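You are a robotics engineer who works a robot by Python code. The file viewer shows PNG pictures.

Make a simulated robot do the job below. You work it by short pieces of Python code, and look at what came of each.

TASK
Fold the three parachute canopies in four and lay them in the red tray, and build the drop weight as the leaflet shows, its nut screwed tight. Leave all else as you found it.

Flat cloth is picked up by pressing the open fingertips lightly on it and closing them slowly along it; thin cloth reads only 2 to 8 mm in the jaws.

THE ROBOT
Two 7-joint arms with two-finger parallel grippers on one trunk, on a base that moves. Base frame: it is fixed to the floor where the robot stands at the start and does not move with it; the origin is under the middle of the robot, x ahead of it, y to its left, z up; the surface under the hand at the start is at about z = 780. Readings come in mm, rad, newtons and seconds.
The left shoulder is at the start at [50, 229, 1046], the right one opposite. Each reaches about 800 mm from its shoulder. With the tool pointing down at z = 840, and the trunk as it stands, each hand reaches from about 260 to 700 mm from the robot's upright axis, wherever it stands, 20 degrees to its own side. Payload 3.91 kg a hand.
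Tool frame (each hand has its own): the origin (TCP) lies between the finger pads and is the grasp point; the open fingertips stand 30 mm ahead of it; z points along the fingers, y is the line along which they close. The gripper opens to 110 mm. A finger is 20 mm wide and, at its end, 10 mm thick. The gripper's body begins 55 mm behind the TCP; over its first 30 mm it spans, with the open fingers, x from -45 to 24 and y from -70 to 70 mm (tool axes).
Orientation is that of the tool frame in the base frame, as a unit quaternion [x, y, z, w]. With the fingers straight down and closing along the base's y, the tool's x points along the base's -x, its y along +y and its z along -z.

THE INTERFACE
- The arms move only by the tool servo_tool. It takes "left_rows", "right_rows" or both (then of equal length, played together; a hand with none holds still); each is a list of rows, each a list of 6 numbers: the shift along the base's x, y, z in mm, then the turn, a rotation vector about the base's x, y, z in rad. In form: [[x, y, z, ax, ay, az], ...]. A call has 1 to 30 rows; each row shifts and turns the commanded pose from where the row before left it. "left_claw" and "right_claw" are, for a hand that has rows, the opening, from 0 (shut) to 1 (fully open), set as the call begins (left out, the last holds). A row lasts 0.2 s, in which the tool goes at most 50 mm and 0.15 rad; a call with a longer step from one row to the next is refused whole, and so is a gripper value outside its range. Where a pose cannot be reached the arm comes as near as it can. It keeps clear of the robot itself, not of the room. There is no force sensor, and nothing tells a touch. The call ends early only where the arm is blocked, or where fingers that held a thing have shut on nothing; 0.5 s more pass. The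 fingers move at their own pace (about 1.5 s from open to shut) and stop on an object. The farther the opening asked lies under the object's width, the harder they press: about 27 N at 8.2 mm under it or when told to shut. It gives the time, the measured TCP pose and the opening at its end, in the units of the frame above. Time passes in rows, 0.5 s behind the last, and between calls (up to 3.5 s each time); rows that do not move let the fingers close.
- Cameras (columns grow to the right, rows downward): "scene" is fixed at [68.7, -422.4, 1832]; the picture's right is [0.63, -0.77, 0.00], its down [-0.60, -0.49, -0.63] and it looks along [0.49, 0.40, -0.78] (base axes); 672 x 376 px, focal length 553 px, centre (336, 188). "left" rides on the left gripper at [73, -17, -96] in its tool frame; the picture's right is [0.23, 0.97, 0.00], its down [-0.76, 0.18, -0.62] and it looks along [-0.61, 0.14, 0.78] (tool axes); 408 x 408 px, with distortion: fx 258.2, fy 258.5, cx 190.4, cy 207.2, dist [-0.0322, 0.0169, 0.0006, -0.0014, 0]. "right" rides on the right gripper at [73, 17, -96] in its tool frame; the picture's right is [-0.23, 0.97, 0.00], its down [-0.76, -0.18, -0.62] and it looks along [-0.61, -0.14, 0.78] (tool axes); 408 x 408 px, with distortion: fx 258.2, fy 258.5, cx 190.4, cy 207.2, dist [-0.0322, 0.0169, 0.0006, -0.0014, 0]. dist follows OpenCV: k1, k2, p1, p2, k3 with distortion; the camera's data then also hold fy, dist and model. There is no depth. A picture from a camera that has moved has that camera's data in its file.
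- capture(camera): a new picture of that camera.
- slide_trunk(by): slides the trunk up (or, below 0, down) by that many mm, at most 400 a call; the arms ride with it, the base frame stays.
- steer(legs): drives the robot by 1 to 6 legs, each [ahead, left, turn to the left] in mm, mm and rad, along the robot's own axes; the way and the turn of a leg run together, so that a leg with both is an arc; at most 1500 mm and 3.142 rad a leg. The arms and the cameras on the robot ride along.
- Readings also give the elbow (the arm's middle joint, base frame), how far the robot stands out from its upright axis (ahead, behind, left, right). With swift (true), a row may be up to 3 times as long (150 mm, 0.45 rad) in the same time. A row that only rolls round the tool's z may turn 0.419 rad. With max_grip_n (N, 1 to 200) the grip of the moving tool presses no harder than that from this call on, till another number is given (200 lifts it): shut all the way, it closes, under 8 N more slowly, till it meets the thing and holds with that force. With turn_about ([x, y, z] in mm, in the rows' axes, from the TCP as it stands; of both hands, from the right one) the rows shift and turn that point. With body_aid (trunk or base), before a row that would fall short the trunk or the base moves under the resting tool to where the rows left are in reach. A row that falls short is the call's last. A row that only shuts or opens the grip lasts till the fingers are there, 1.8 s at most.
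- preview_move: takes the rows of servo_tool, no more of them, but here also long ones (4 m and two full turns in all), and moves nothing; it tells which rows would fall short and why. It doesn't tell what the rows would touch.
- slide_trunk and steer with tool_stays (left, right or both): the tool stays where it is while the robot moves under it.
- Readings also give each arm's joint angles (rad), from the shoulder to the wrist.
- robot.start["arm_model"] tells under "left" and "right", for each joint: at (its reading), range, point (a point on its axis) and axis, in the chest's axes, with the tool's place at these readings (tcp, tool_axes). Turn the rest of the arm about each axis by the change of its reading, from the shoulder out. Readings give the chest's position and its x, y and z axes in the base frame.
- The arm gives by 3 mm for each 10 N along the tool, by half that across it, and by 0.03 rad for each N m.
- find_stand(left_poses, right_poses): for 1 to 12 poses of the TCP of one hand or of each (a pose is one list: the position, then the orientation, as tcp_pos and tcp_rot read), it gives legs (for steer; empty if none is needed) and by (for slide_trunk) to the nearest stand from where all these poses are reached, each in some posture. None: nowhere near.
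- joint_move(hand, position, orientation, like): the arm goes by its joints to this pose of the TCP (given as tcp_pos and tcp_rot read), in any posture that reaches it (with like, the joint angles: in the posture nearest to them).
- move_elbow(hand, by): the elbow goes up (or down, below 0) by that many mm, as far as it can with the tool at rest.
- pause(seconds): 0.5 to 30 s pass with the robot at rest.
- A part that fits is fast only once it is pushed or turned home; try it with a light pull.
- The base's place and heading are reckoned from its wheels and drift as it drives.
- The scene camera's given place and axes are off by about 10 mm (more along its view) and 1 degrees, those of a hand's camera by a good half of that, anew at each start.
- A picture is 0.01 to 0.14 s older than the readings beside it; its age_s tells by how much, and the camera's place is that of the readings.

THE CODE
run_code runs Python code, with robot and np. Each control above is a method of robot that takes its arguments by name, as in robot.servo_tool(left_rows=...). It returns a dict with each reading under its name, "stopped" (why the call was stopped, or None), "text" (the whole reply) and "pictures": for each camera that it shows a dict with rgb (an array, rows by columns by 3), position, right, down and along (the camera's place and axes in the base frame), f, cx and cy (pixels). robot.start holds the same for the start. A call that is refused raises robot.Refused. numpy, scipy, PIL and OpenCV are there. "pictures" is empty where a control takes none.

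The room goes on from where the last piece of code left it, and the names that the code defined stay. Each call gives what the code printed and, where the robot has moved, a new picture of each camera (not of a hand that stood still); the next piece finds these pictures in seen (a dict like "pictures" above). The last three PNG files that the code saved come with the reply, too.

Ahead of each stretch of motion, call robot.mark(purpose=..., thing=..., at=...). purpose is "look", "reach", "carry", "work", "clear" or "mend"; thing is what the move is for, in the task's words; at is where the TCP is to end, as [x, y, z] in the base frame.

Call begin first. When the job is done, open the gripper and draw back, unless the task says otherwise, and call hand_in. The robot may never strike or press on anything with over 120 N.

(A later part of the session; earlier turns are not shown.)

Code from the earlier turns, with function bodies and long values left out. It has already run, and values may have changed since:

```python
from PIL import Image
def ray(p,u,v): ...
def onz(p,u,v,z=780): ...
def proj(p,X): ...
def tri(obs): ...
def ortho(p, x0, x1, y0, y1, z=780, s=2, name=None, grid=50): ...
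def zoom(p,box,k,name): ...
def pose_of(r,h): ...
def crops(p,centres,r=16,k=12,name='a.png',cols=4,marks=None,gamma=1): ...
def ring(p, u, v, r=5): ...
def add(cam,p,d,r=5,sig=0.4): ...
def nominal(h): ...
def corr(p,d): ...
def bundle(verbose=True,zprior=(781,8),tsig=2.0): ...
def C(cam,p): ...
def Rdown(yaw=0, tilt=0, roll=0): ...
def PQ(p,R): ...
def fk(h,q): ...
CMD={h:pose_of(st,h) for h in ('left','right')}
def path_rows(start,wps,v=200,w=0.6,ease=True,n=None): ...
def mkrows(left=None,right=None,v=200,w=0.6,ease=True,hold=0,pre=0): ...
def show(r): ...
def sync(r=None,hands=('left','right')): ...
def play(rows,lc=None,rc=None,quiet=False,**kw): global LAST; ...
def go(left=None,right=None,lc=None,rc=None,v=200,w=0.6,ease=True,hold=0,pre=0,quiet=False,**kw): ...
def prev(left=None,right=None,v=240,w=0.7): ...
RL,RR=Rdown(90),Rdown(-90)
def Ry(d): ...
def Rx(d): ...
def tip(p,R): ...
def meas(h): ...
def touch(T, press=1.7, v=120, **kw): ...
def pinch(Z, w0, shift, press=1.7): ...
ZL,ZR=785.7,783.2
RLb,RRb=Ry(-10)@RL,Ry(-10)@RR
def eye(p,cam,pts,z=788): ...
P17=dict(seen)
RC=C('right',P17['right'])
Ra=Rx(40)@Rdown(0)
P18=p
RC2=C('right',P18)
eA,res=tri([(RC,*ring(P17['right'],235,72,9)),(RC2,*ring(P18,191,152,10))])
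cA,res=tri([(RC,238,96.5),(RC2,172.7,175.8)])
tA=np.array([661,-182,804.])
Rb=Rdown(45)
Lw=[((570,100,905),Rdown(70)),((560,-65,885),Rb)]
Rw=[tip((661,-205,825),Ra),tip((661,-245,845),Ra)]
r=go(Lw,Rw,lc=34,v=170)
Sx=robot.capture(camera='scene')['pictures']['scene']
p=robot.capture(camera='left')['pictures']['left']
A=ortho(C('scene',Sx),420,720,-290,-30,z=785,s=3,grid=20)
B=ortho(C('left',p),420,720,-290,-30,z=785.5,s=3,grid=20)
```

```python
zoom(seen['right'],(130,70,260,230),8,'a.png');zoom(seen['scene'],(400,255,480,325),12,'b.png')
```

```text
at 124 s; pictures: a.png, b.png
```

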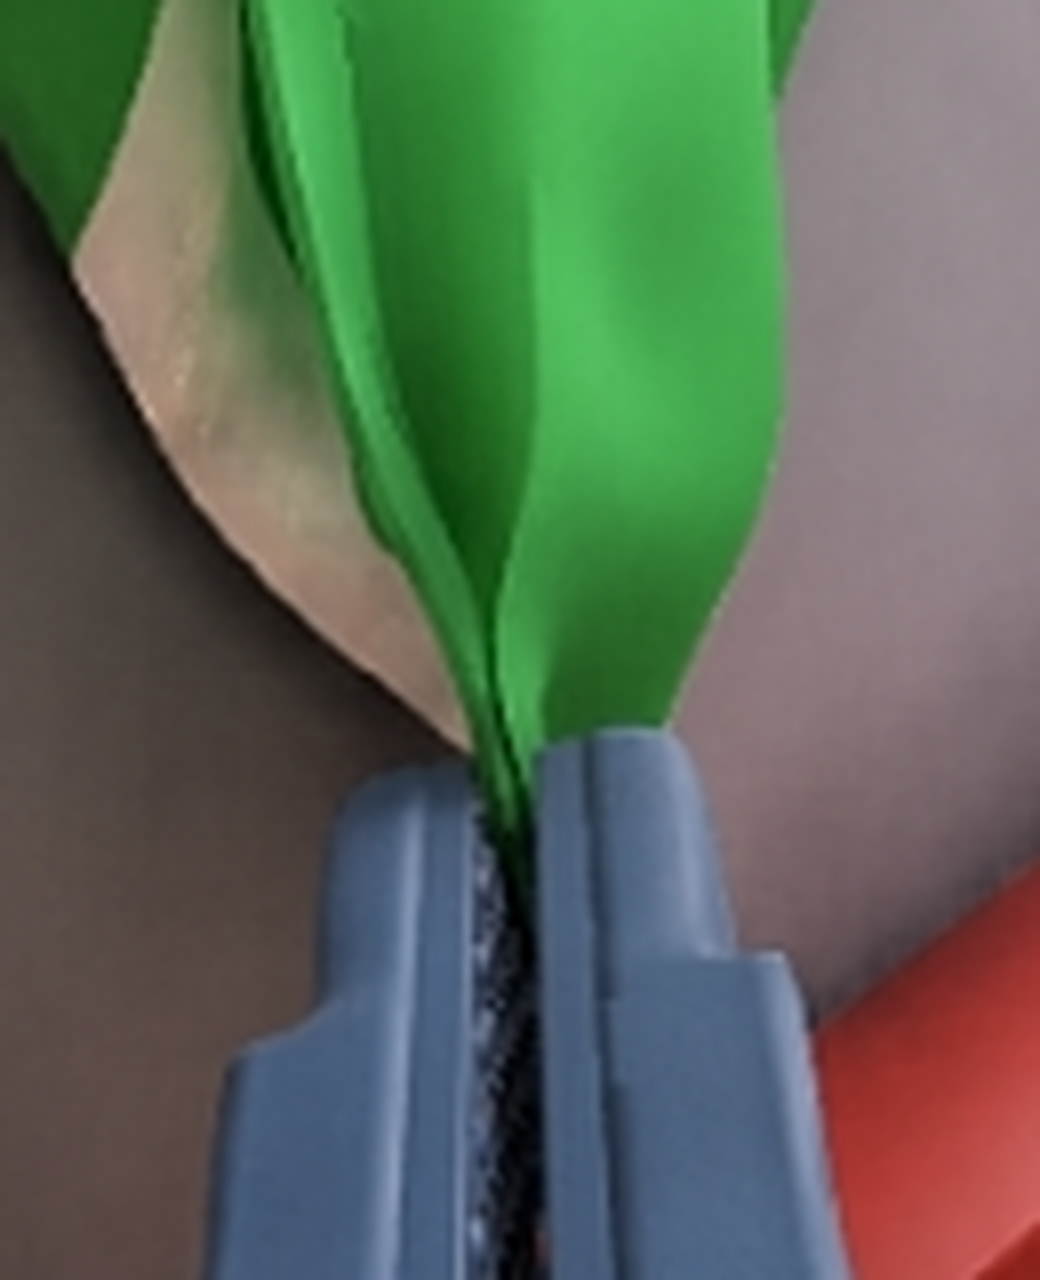

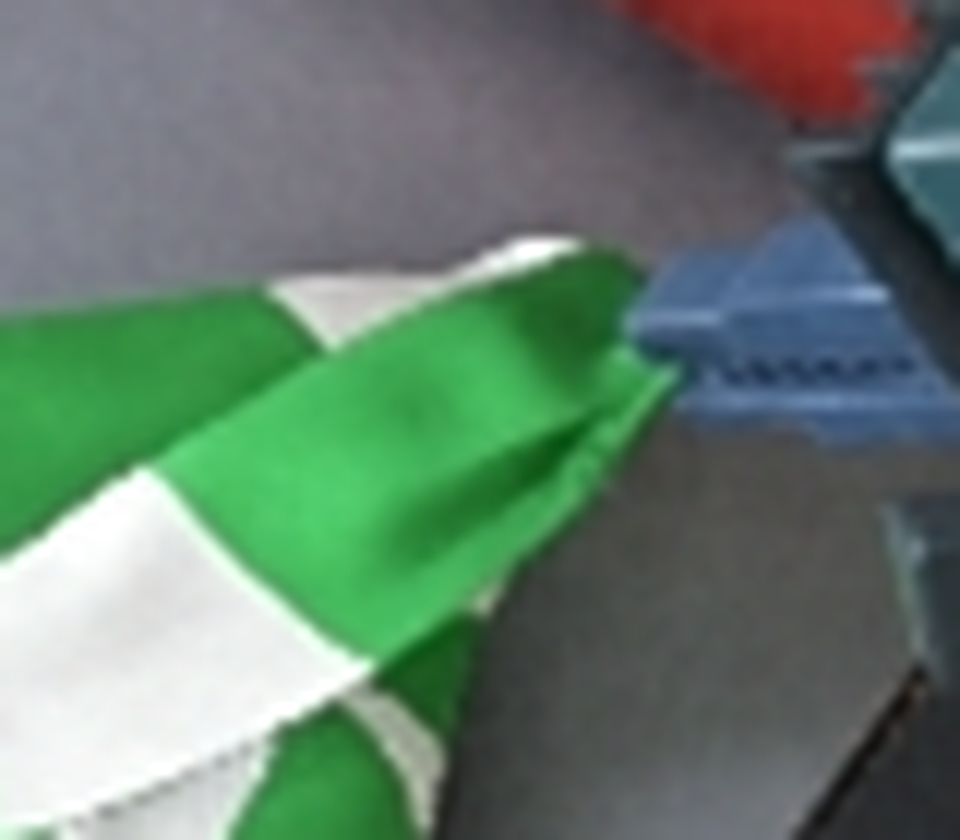

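```python
Rb=Rdown(135)
r=prev([((589,-125,850),Rb),((589,-125,813),Rb)],None)
robot.mark(purpose='mend',thing='green canopy',at=[589,-125,814])
r=go([((585,-118,850),Rb)],None,v=100,w=0.7,quiet=True)
Z=touch(dict(left=((589,-125),815.7,Rb)),v=90)
r=pinch(Z,34,dict(left=(-0.7,-0.71)))
```

```text
every row is in reach
touch {'left': (813.7, np.float64(1.5))}
t=131.4 
 L tcp [ 578.9 -134.8  815.4] err [0.4 0.8 1. ] rot 0.005 w 2.4 elbow [ 467.  129. 1096.] q [1.77, -0.27, -2.02, 1.08, -1.14, 1.24, 0.44]
 R tcp [ 661.2 -262.9  867.2] err [ 0.2  1.4 -0.8] rot 0.005 w 2.6 elbow [ 373. -470. 1024.] q [1.45, 0.95, -1.49, 1.3, -0.96, 1.32, -2.89] 
 base [130.1, -3.9, 0.003] out [580.0, 300.0, 300.0, 530.0] chest z 1045.7
at 131 s; pictures: scene, left
```

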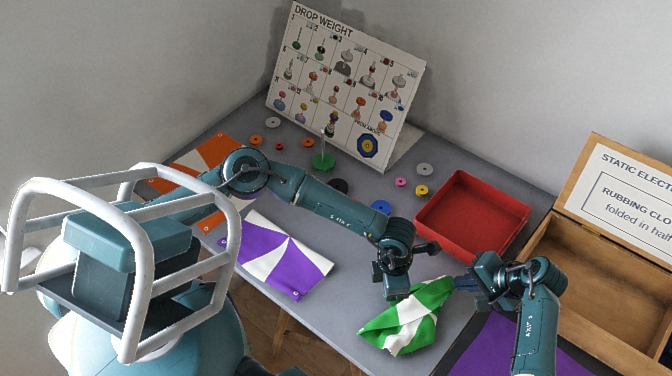

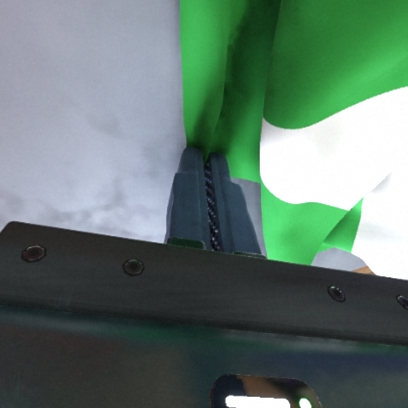

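```python
Ra2=Rx(25)@Rdown(8)
Lw=[tip((585,-115,ZL+40),Rdown(125)),tip((595,-70,ZL+100),Rdown(100)),tip((580,-48,ZL+170),RL)]
Rw=[tip((650,-248,ZR+85),Ra),tip((620,-250,ZR+130),Rx(32)@Rdown(4)),tip((580,-250,ZR+185),Ra2)]
Lw2=[tip((530,-45,ZL+235),RL)];Rw2=[tip((530,-252,ZR+250),Ra2)]
r=prev(Lw+Lw2,Rw+Rw2)
robot.mark(purpose='mend',thing='green canopy',at=[530,-265,1060])
if 'every row' in r['text']:
    r=go(Lw,Rw,v=110,w=0.5)
    zoom(robot.capture(camera='scene')['pictures']['scene'],(300,200,500,376),6,'b.png')
```

```text
every row is in reach
t=134.2 
 L tcp [580.1 -47.2 986.2] err [0.1 0.8 0.5] rot 0.008 w 2.4 elbow [ 455.  226. 1184.] q [2.04, 0.05, -1.79, 1.33, -1.07, 1.52, -0.36]
 R tcp [ 580.  -261.5  995. ] err [ 0.   1.2 -0.4] rot 0.002 w 2.6 elbow [ 335. -495. 1082.] q [1.78, 1.09, -1.46, 1.7, -1.09, 1.58, -2.6] 
 base [130.1, -3.9, 0.003] out [510.0, 300.0, 300.0, 560.0] chest z 1046.1
at 134 s; pictures: scene, right, left, b.png
```

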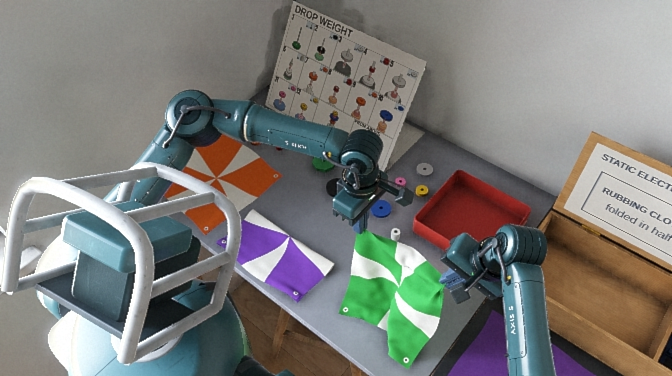

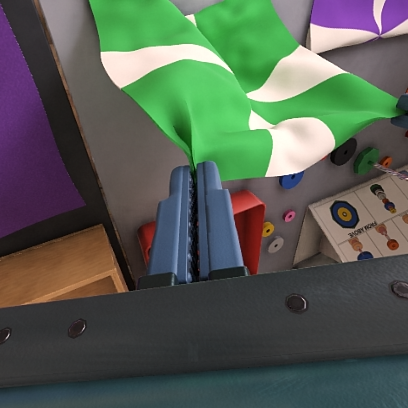

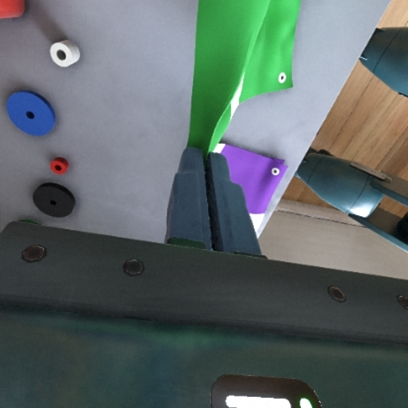

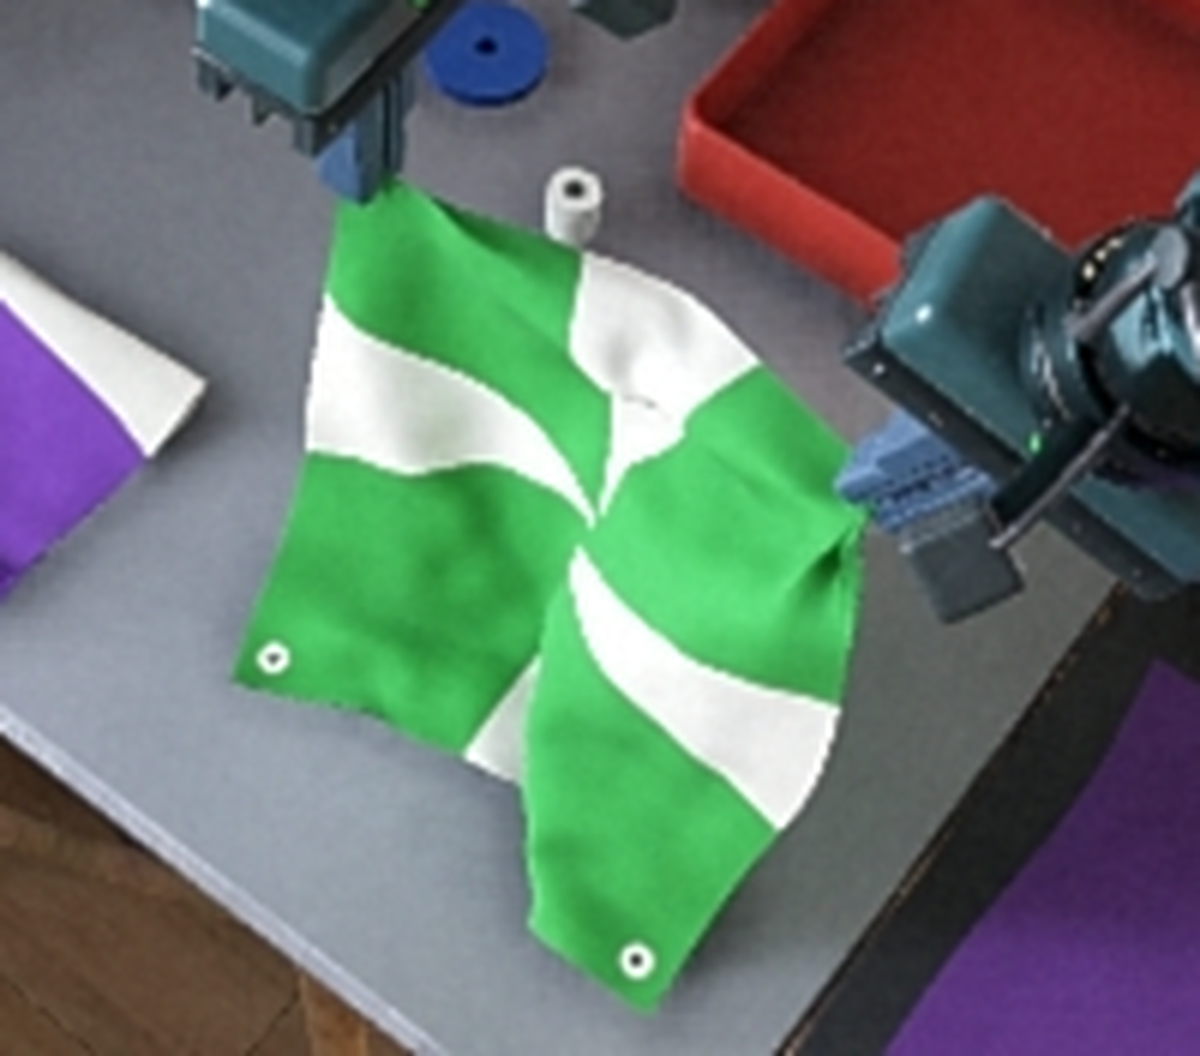

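```python
Lw=[tip((530,-40,ZL+215),RL),tip((470,-38,ZL+235),RL)];Rw=[tip((530,-256,ZR+232),Ra2),tip((470,-258,ZR+255),Ra2)]
r=prev(Lw,Rw)
if 'every row' in r['text']:
    r=go(Lw,Rw,v=110,w=0.5,hold=2)
    zoom(robot.capture(camera='scene')['pictures']['scene'],(290,200,490,376),6,'b.png')
```

```text
every row is in reach
t=136.3 
 L tcp [ 469.6  -39.5 1051.9] err [-0.4 -1.5  1.2] rot 0.005 w 2.4 elbow [ 421.  258. 1236.] q [2.24, 0.16, -1.66, 1.66, -0.92, 1.54, -0.1]
 R tcp [ 470.1 -267.6 1064.7] err [ 0.1  3.1 -0.7] rot 0.009 w 2.7 elbow [ 275. -522. 1087.] q [1.92, 1.29, -1.31, 1.98, -0.9, 1.73, -2.38] 
 base [130.2, -3.8, 0.003] out [400.0, 300.0, 310.0, 590.0] chest z 1046.1
at 136 s; pictures: scene, right, left, b.png
```

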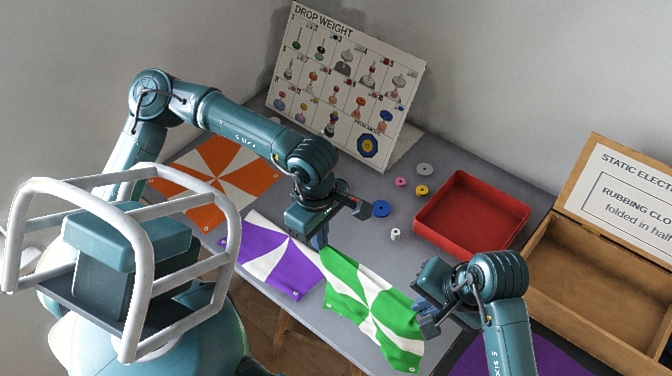

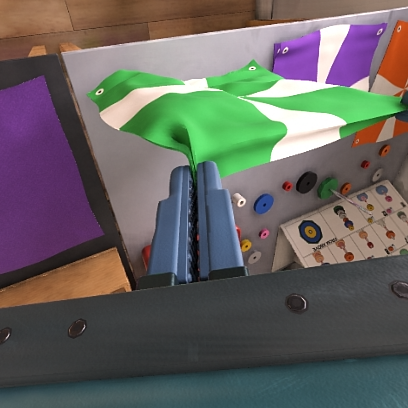

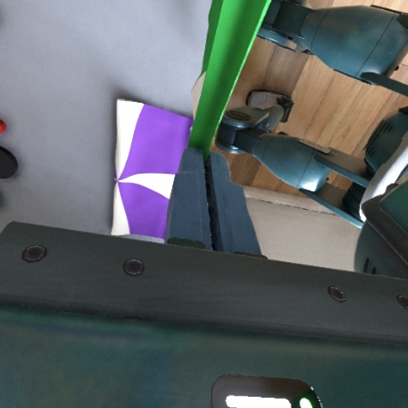

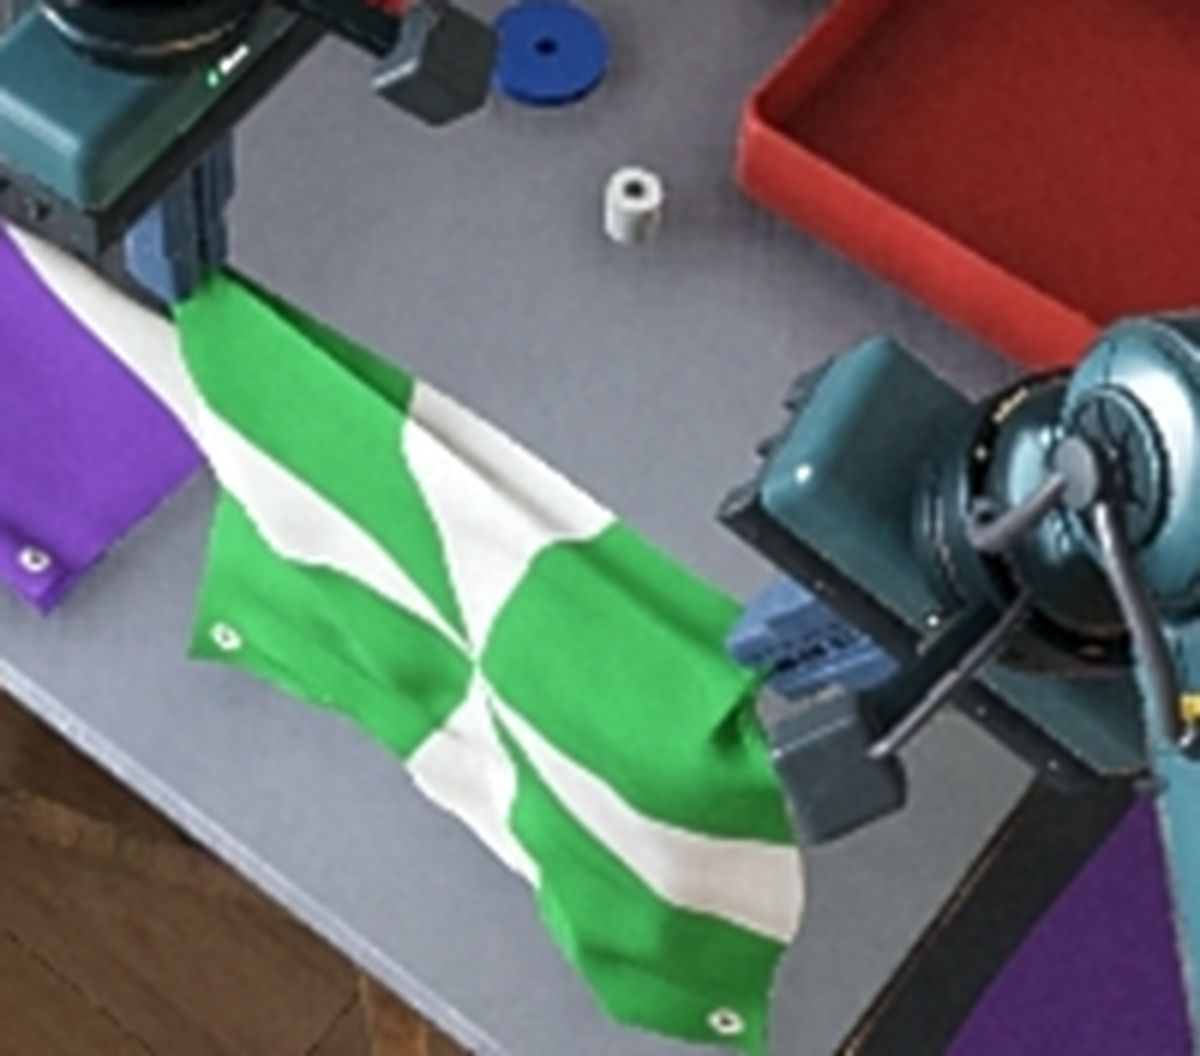

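```python
pth=[(445,215),(500,175),(570,118),(625,58),(650,14)]
Lw=[tip((x,-42,ZL+h),RL) for x,h in pth]
Rw=[tip((x+12*(235-h)/221,-255,ZR+h+18*h/235+4),Rx(25)@Rdown(8,-15*(235-h)/221)) for x,h in pth]
r=prev(Lw,Rw)
if 'every row' in r['text']:
    robot.mark(purpose='mend',thing='green canopy',at=[650,-42,830])
    r=go(Lw,Rw,v=120,w=0.5)
    zoom(robot.capture(camera='scene')['pictures']['scene'],(290,200,490,376),6,'b.png')
```

```text
every row is in reach
t=141.7 
 L tcp [649.9 -42.9 831.7] err [-0.1 -0.9  2. ] rot 0.006 w 2.4 elbow [ 483.  198. 1090.] q [1.74, -0.04, -1.96, 1.06, -1.23, 1.32, -0.54]
 R tcp [ 669.7 -265.1  828.5] err [ 0.   1.2 -0.5] rot 0.005 w 2.6 elbow [ 428. -411. 1013.] q [1.43, 0.69, -1.46, 1.01, -1.22, 1.66, -3.01] 
 base [130.1, -3.9, 0.001] out [640.0, 300.0, 300.0, 470.0] chest z 1046.6
at 142 s; pictures: scene, right, left, b.png
```

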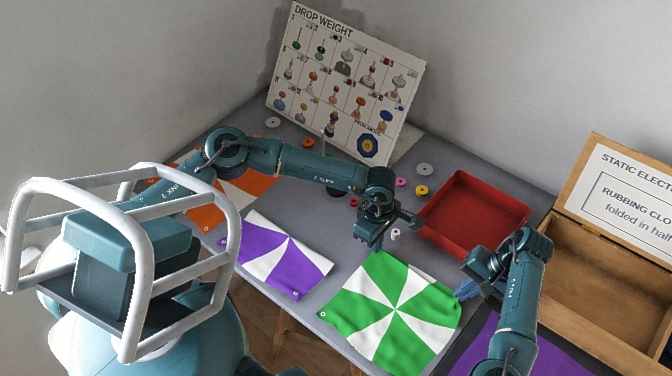

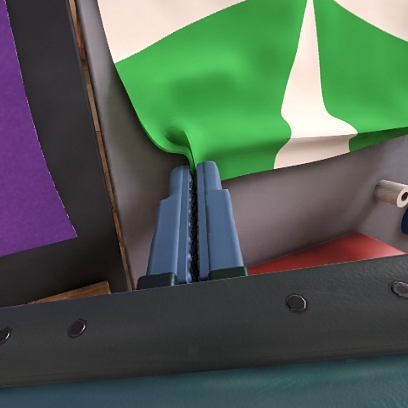

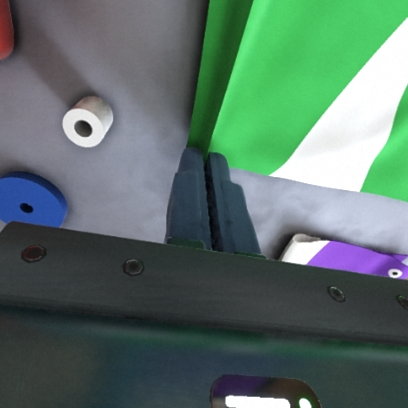

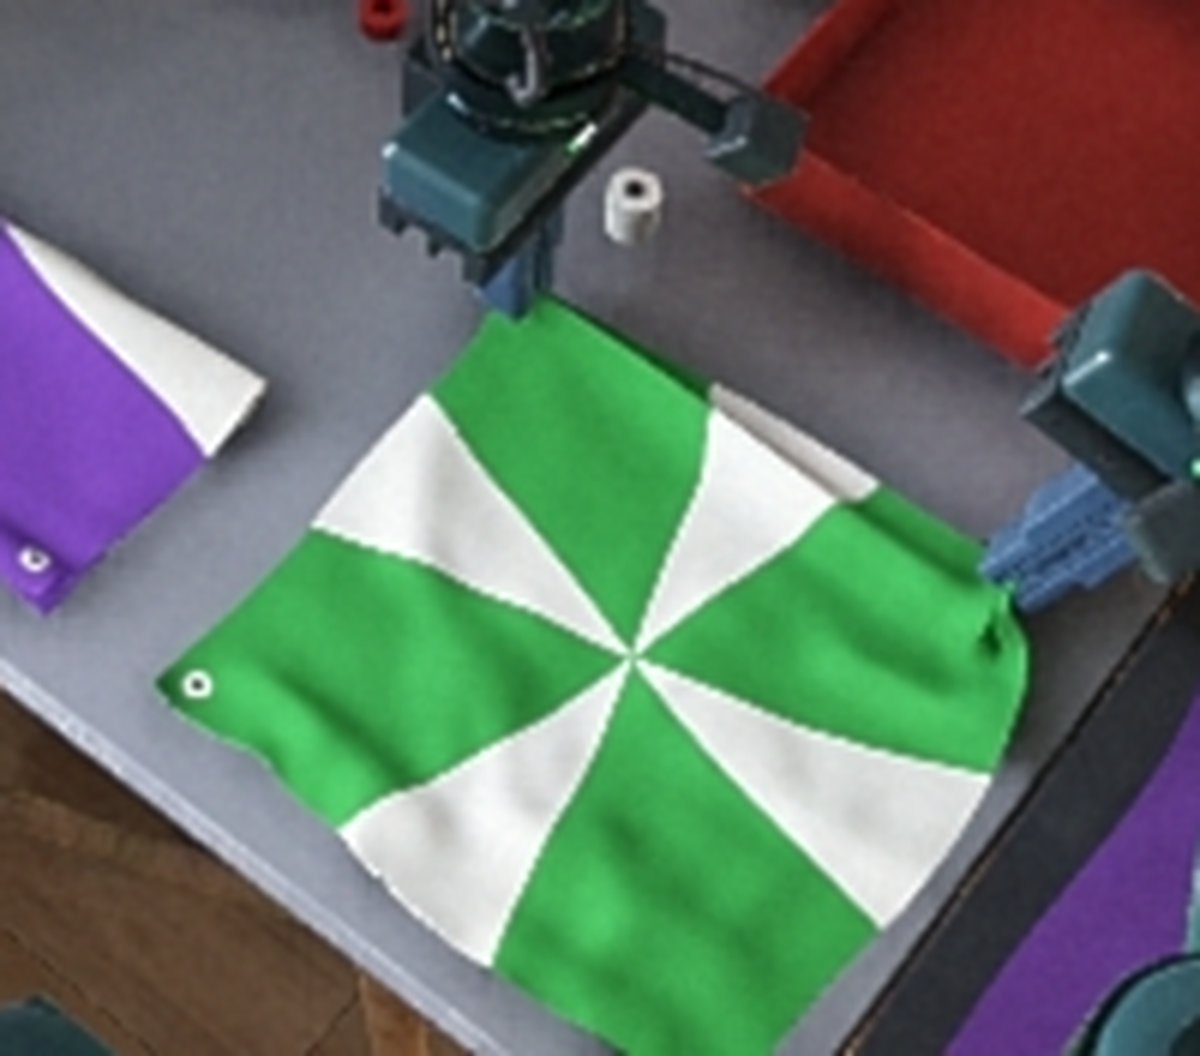

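```python
robot.mark(purpose='mend',thing='green canopy',at=[665,-260,870])
p0,R_=CMD['right']
r=go(None,[(p0+[0,-3,4],R_)],rc=36,v=30,hold=1,quiet=True)
r=go(None,[(p0+[3,-18,32],R_),((665,-268,875),Rx(10)@Rdown(-40,-5)),((662,-266,868),RR)],v=120,w=0.7)
p=robot.capture(camera='right')['pictures']['right'];pl=robot.capture(camera='left')['pictures']['left']
A=ortho(C('left',pl),420,740,-130,10,z=ZL,s=3.5,grid=20);B=ortho(C('right',p),420,740,-320,-180,z=ZR+2,s=3.5,grid=20)
Cc=ortho(C('scene',robot.capture(camera='scene')['pictures']['scene']),420,740,-200,0,z=784,s=3.5,grid=20)
Image.fromarray(np.hstack([A,B,Cc])).save('a.png')
```

```text
t=145.9 
 L tcp [650.6 -41.3 830.5] err [0.6 0.7 0.8] rot 0.008 w 2.4 elbow [ 483.  197. 1089.] q [1.74, -0.04, -1.96, 1.06, -1.23, 1.32, -0.54]
 R tcp [ 663.  -264.9  868.2] err [1.  1.1 0.2] rot 0.003 w 35.5 elbow [ 414. -432. 1052.] q [1.6, 0.78, -1.57, 1.43, -1.56, 1.59, -0.91] 
 base [130.1, -3.8, 0.003] out [590.0, 300.0, 300.0, 500.0] chest z 1046.1
at 146 s; pictures: scene, right, a.png
```

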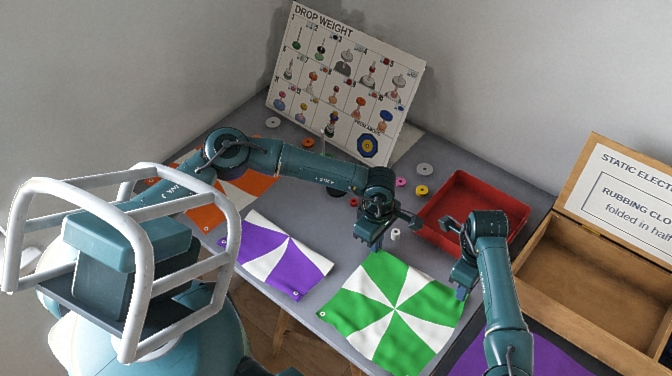

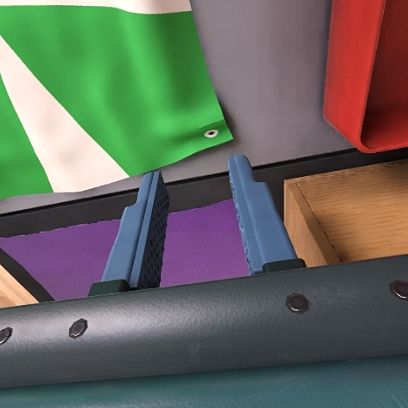

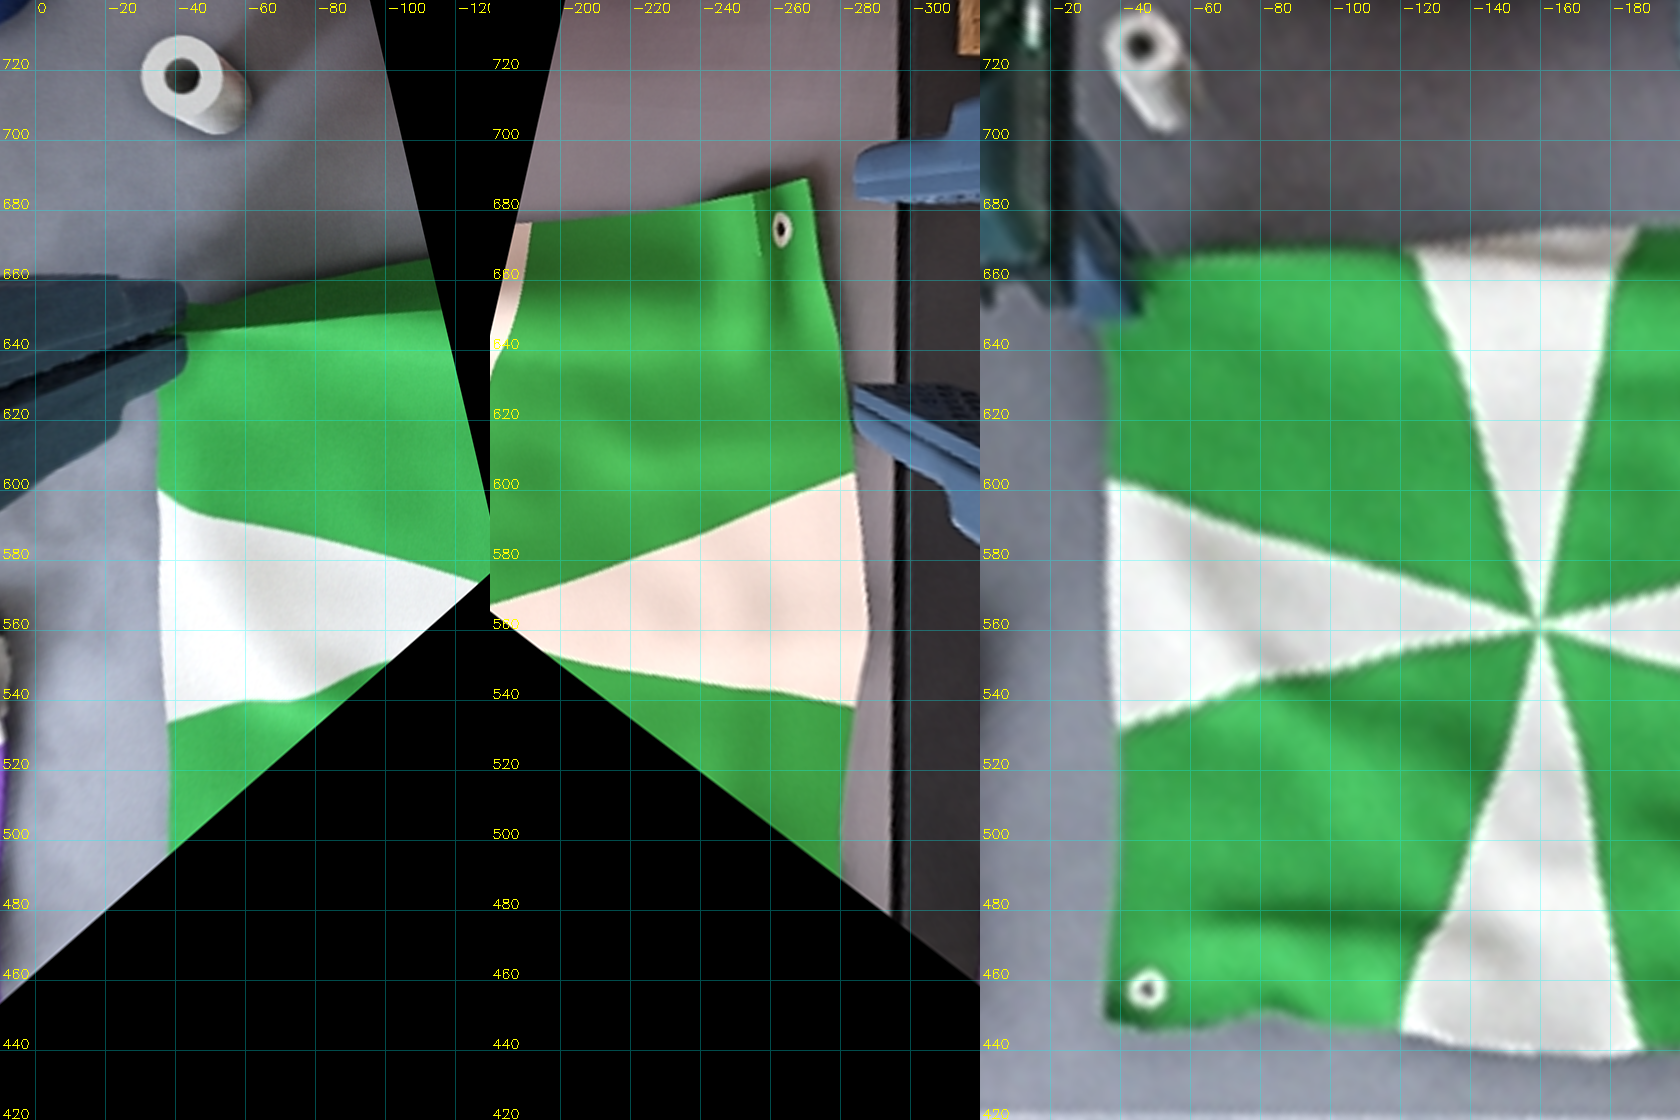

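```python
robot.mark(purpose='mend',thing='green canopy',at=[662,-254,812])
Z=touch(dict(right=((661,-254),813.6,RR)),v=100)
r=pinch(Z,36,dict(right=(-1,0)))
assert r['right_gripper_width']>1
arc=[(639,26),(621,48),(596,65),(565,71),(540,64)]
Lw=[tip((x+5,-43,ZL+h+2),RL) for x,h in arc]; Rw=[tip((x,-255,ZR+h),RR) for x,h in arc]
robot.mark(purpose='work',thing='green canopy',at=[485,-255,826])
r=go(Lw,Rw,v=100)
P14=dict(left=robot.capture(camera='left')['pictures']['left'],right=robot.capture(camera='right')['pictures']['right'])
LC=C('left',P14['left']);RC=C('right',P14['right'])
A=ortho(LC,410,620,-140,0,z=ZL+2,s=4,grid=20);B=ortho(RC,410,620,-320,-180,z=ZR+2,s=4,grid=20)
Image.fromarray(np.hstack([A,B])).save('a.png')
```

```text
touch {'right': (811.6, np.float64(1.7))}
t=150.0 
 L tcp [650.5 -41.4 830.6] err [0.5 0.6 0.9] rot 0.008 w 2.4 elbow [ 483.  197. 1089.] q [1.74, -0.04, -1.96, 1.06, -1.23, 1.32, -0.54]
 R tcp [ 645.6 -253.1  813.5] err [0.6 0.9 1. ] rot 0.006 w 2.4 elbow [ 410. -436. 1029.] q [1.5, 0.79, -1.6, 1.51, -1.61, 1.49, -0.85] 
 base [130.1, -3.9, 0.001] out [580.0, 300.0, 300.0, 500.0] chest z 1046.1
t=152.2 
 L tcp [545.9 -42.3 882. ] err [0.9 0.7 0.3] rot 0.011 w 2.4 elbow [ 470.  236. 1150.] q [1.93, 0.09, -1.91, 1.58, -1.2, 1.29, -0.19]
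 R tcp [ 541.1 -253.8  877.8] err [1.1 1.2 0.6] rot 0.002 w 2.4 elbow [ 351. -487. 1054.] q [1.61, 1.04, -1.55, 2.0, -1.53, 1.61, -0.61] 
 base [130.2, -3.9, 0.003] out [470.0, 300.0, 300.0, 550.0] chest z 1047.0
at 152 s; pictures: scene, right, left, a.png
```

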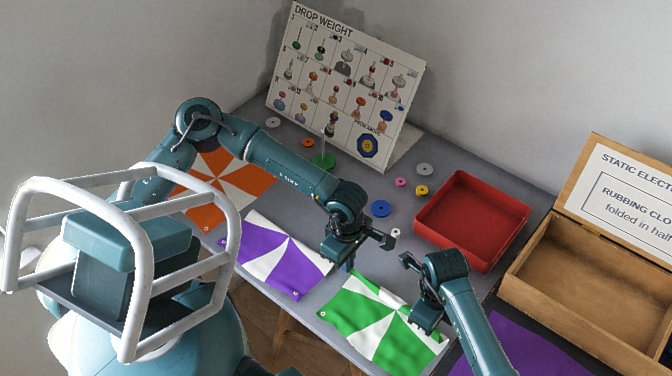

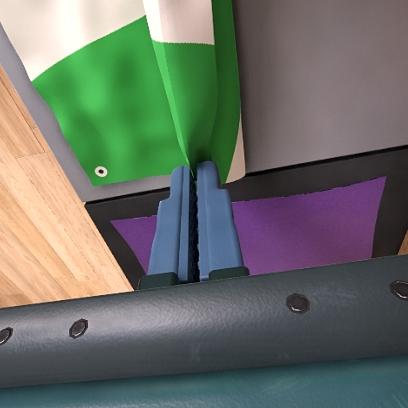

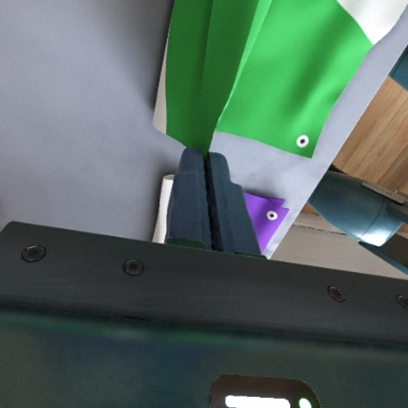

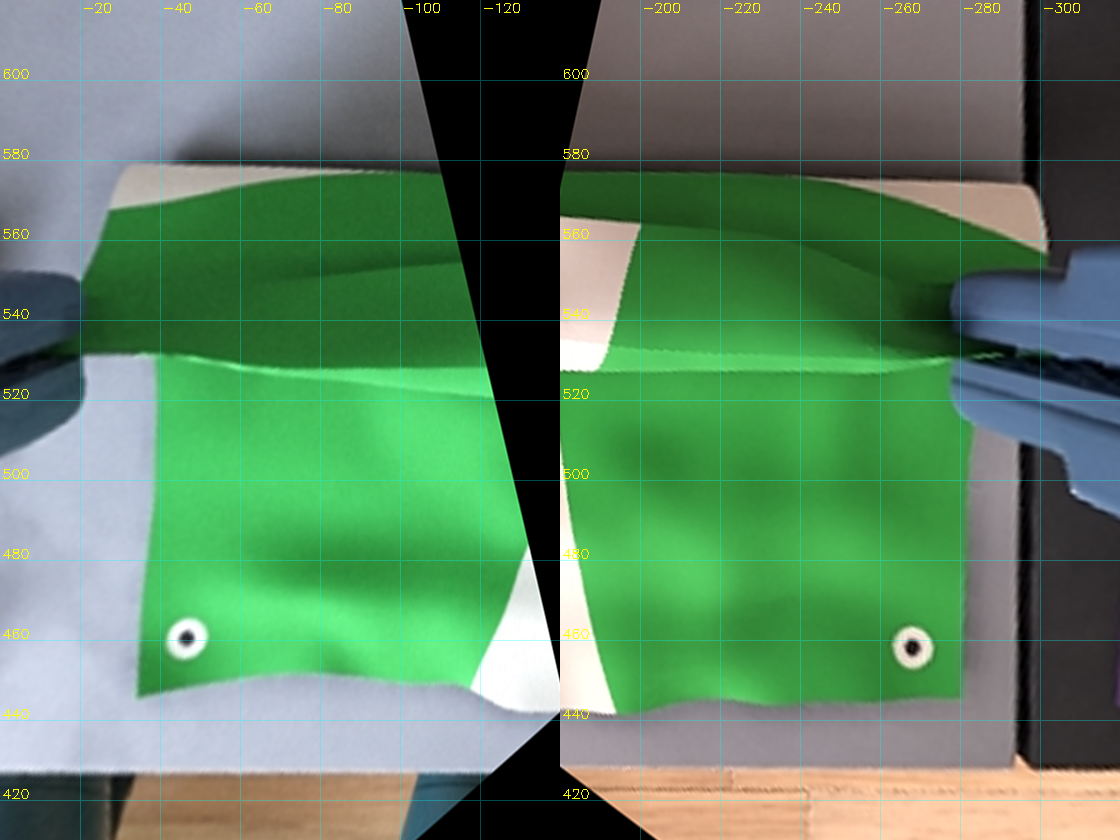

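```python
fin=[(512,48),(491,25),(482,12)]
Lw=[tip((x-2,-48,ZL+h+1),RL) for x,h in fin]; Rw=[tip((x+1,-261,ZR+h+1),RR) for x,h in fin]
r=go(Lw,Rw,v=80,quiet=True)
r=go([tip((478,-48,ZL+23),RLb)],[tip((481,-261,ZR+23),RRb)],lc=76,rc=76,v=30,w=0.25,hold=1)
```

```text
t=155.9 
 L tcp [484.3 -47.1 839.1] err [1.1 0.9 0.9] rot 0.005 w 76.5 elbow [ 477.  234. 1123.] q [1.85, 0.08, -1.92, 1.68, -1.13, 1.25, -0.13]
 R tcp [ 487.7 -260.1  836.9] err [1.5 0.9 1.2] rot 0.003 w 76.2 elbow [ 336. -497. 1042.] q [1.57, 1.1, -1.64, 2.08, -1.46, 1.61, -0.6] 
 base [130.1, -3.8, 0.003] out [440.0, 300.0, 300.0, 560.0] chest z 1043.5
at 156 s; pictures: scene, right, left
```

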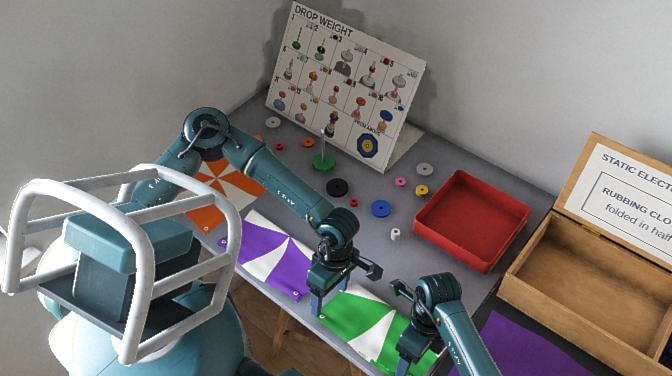

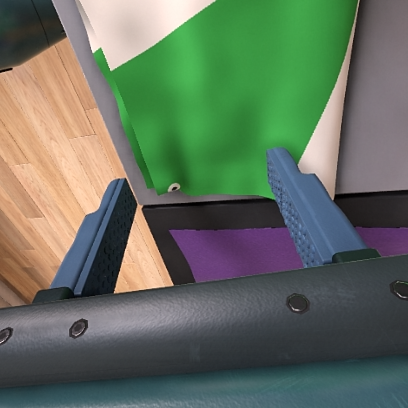

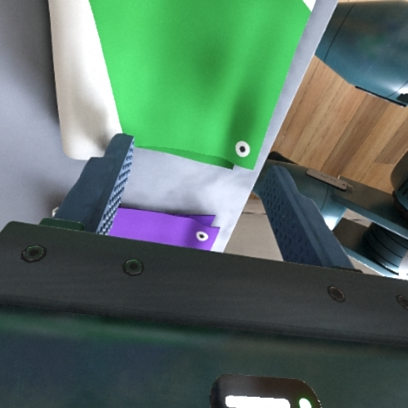

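```python
robot.mark(purpose='reach',thing='green canopy',at=[495,-158,870])
Rg=Rdown(0,21)
Lw=[((492,-48,872),RL),((570,130,900),RL),((620,285,890),RL)]
Rw=[((495,-258,868),RR),((505,-215,885),Rdown(-45,10)),tip((505,-160,ZR+62),Rg)]
r=prev(Lw,Rw)
r=go(Lw,Rw,lc=100,rc=52,v=200,w=0.7)
p=robot.capture(camera='right')['pictures']['right'];Sx=robot.capture(camera='scene')['pictures']['scene']
A=ortho(C('right',p),410,620,-300,-20,z=ZR+4,s=3,grid=20);B=ortho(C('scene',Sx),410,620,-300,-20,z=786,s=3,grid=20)
Image.fromarray(np.hstack([A,B])).save('a.png')
```

```text
every row is in reach
t=159.2 
 L tcp [620.6 286.  890.8] err [0.6 1.  0.8] rot 0.004 w 100.5 elbow [ 375.  453. 1128.] q [2.01, 0.86, -2.08, 1.62, -1.3, 1.4, -0.9]
 R tcp [ 495.3 -158.1  873.5] err [1.1 1.9 0.3] rot 0.005 w 52.0 elbow [ 390. -457. 1060.] q [1.64, 0.89, -1.63, 2.4, -1.91, 1.52, -1.61] 
 base [130.2, -3.9, 0.001] out [560.0, 300.0, 530.0, 520.0] chest z 1045.8
at 159 s; pictures: scene, right, left, a.png
```

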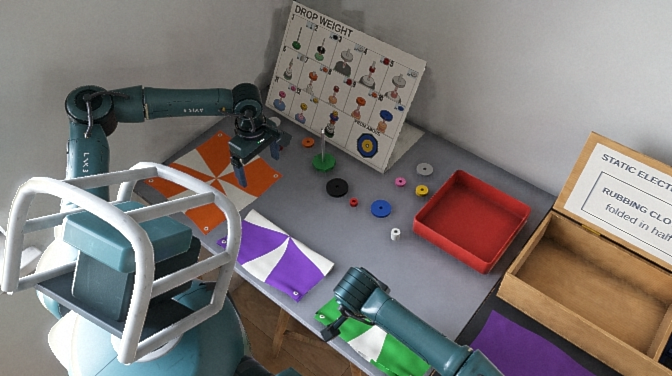

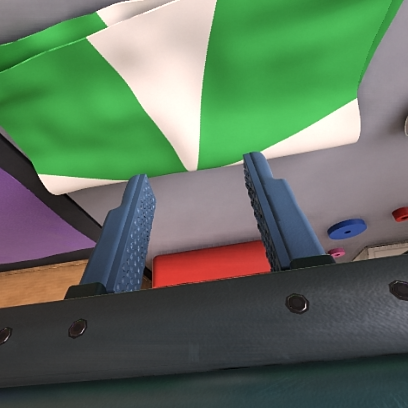

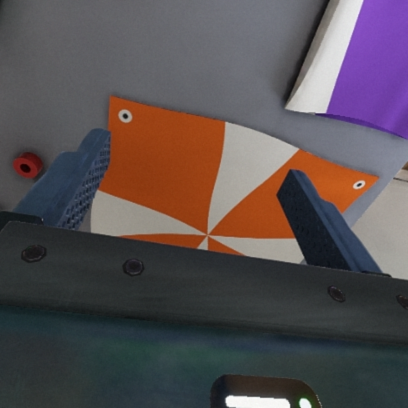

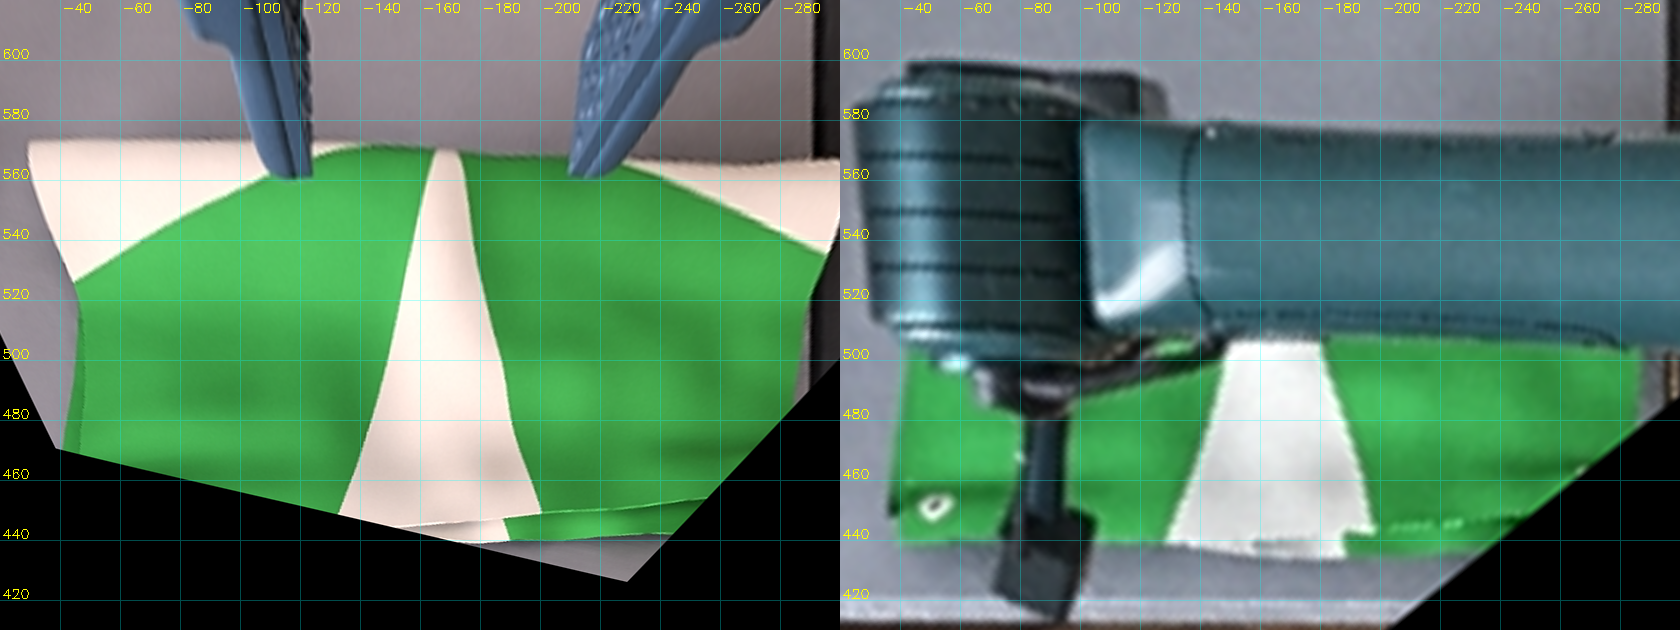

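```python
robot.mark(purpose='reach',thing='green canopy',at=[497,-165,814])
Rg=Rdown(-1,21)
Z=touch(dict(right=((496.5,-165.5),815.5,Rg)),v=100)
r=pinch(Z,52,dict(right=(0,0)))
zoom(robot.capture(camera='right')['pictures']['right'],(0,0,408,280),3,'b.png')
```

```text
touch {'right': (813.5, np.float64(1.4))}
t=169.4 
 L tcp [620.5 285.7 891. ] err [0.5 0.7 1. ] rot 0.007 w 100.5 elbow [ 375.  452. 1128.] q [2.01, 0.86, -2.08, 1.62, -1.3, 1.4, -0.9]
 R tcp [ 497.6 -164.5  815.4] err [1.1 1.  1.3] rot 0.004 w 3.7 elbow [ 388. -458. 1030.] q [1.51, 0.89, -1.73, 2.38, -2.12, 1.45, -1.58] 
 base [130.1, -3.8, 0.003] out [560.0, 300.0, 530.0, 520.0] chest z 1045.8
at 169 s; pictures: scene, right, b.png
```

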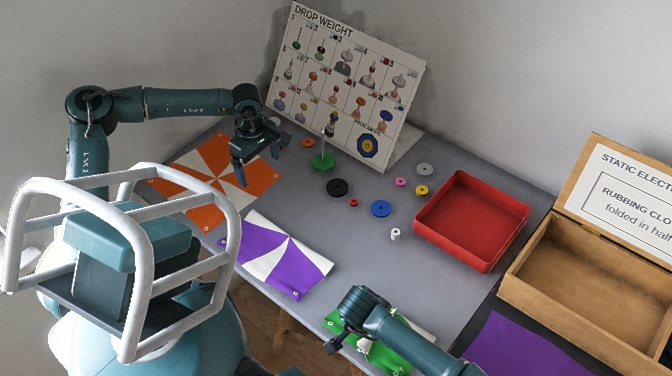

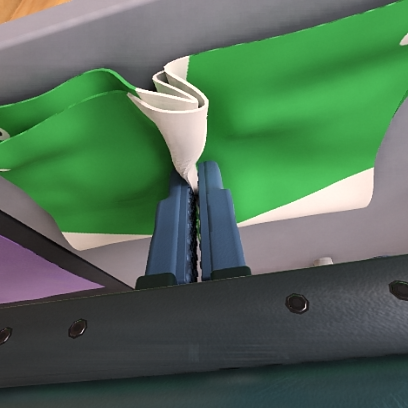

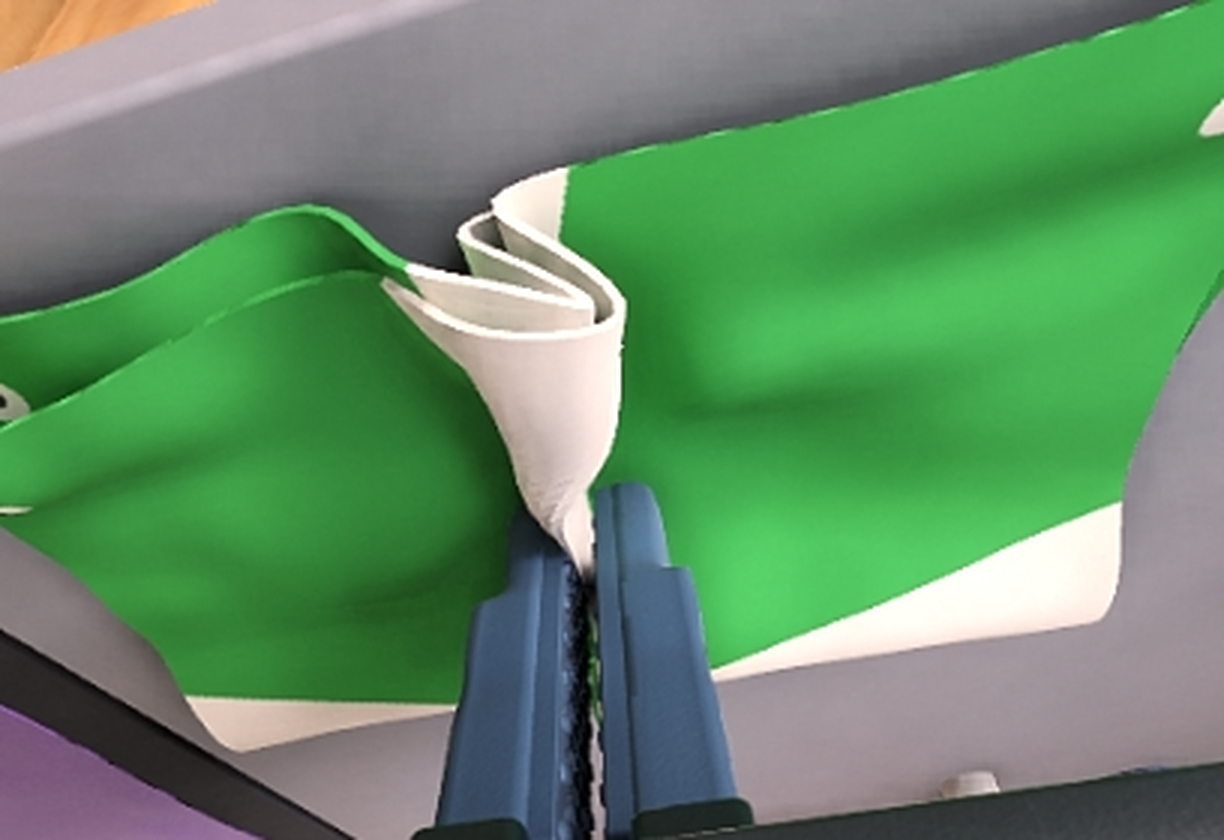

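```python
robot.mark(purpose='work',thing='green canopy',at=[560,-140,980])
r=go(None,[tip((510,-165,ZR+50),Rg),tip((520,-163,ZR+115),Rg),tip((575,-140,ZR+170),Rg)],v=110,hold=1)
zoom(robot.capture(camera='right')['pictures']['right'],(60,0,330,260),4,'a.png');zoom(robot.capture(camera='scene')['pictures']['scene'],(330,240,440,350),9,'b.png')
```

```text
t=171.9 
 L tcp [620.6 285.5 891.1] err [0.6 0.5 1.1] rot 0.007 w 100.5 elbow [ 376.  452. 1130.] q [2.0, 0.86, -2.08, 1.63, -1.3, 1.39, -0.9]
 R tcp [ 565.5 -138.9  982. ] err [1.2 0.9 0.8] rot 0.006 w 3.7 elbow [ 415. -422. 1108.] q [1.81, 0.73, -1.46, 2.05, -1.64, 1.64, -1.81] 
 base [130.1, -3.9, 0.001] out [560.0, 300.0, 520.0, 480.0] chest z 1047.9
at 172 s; pictures: scene, right, a.png, b.png
```

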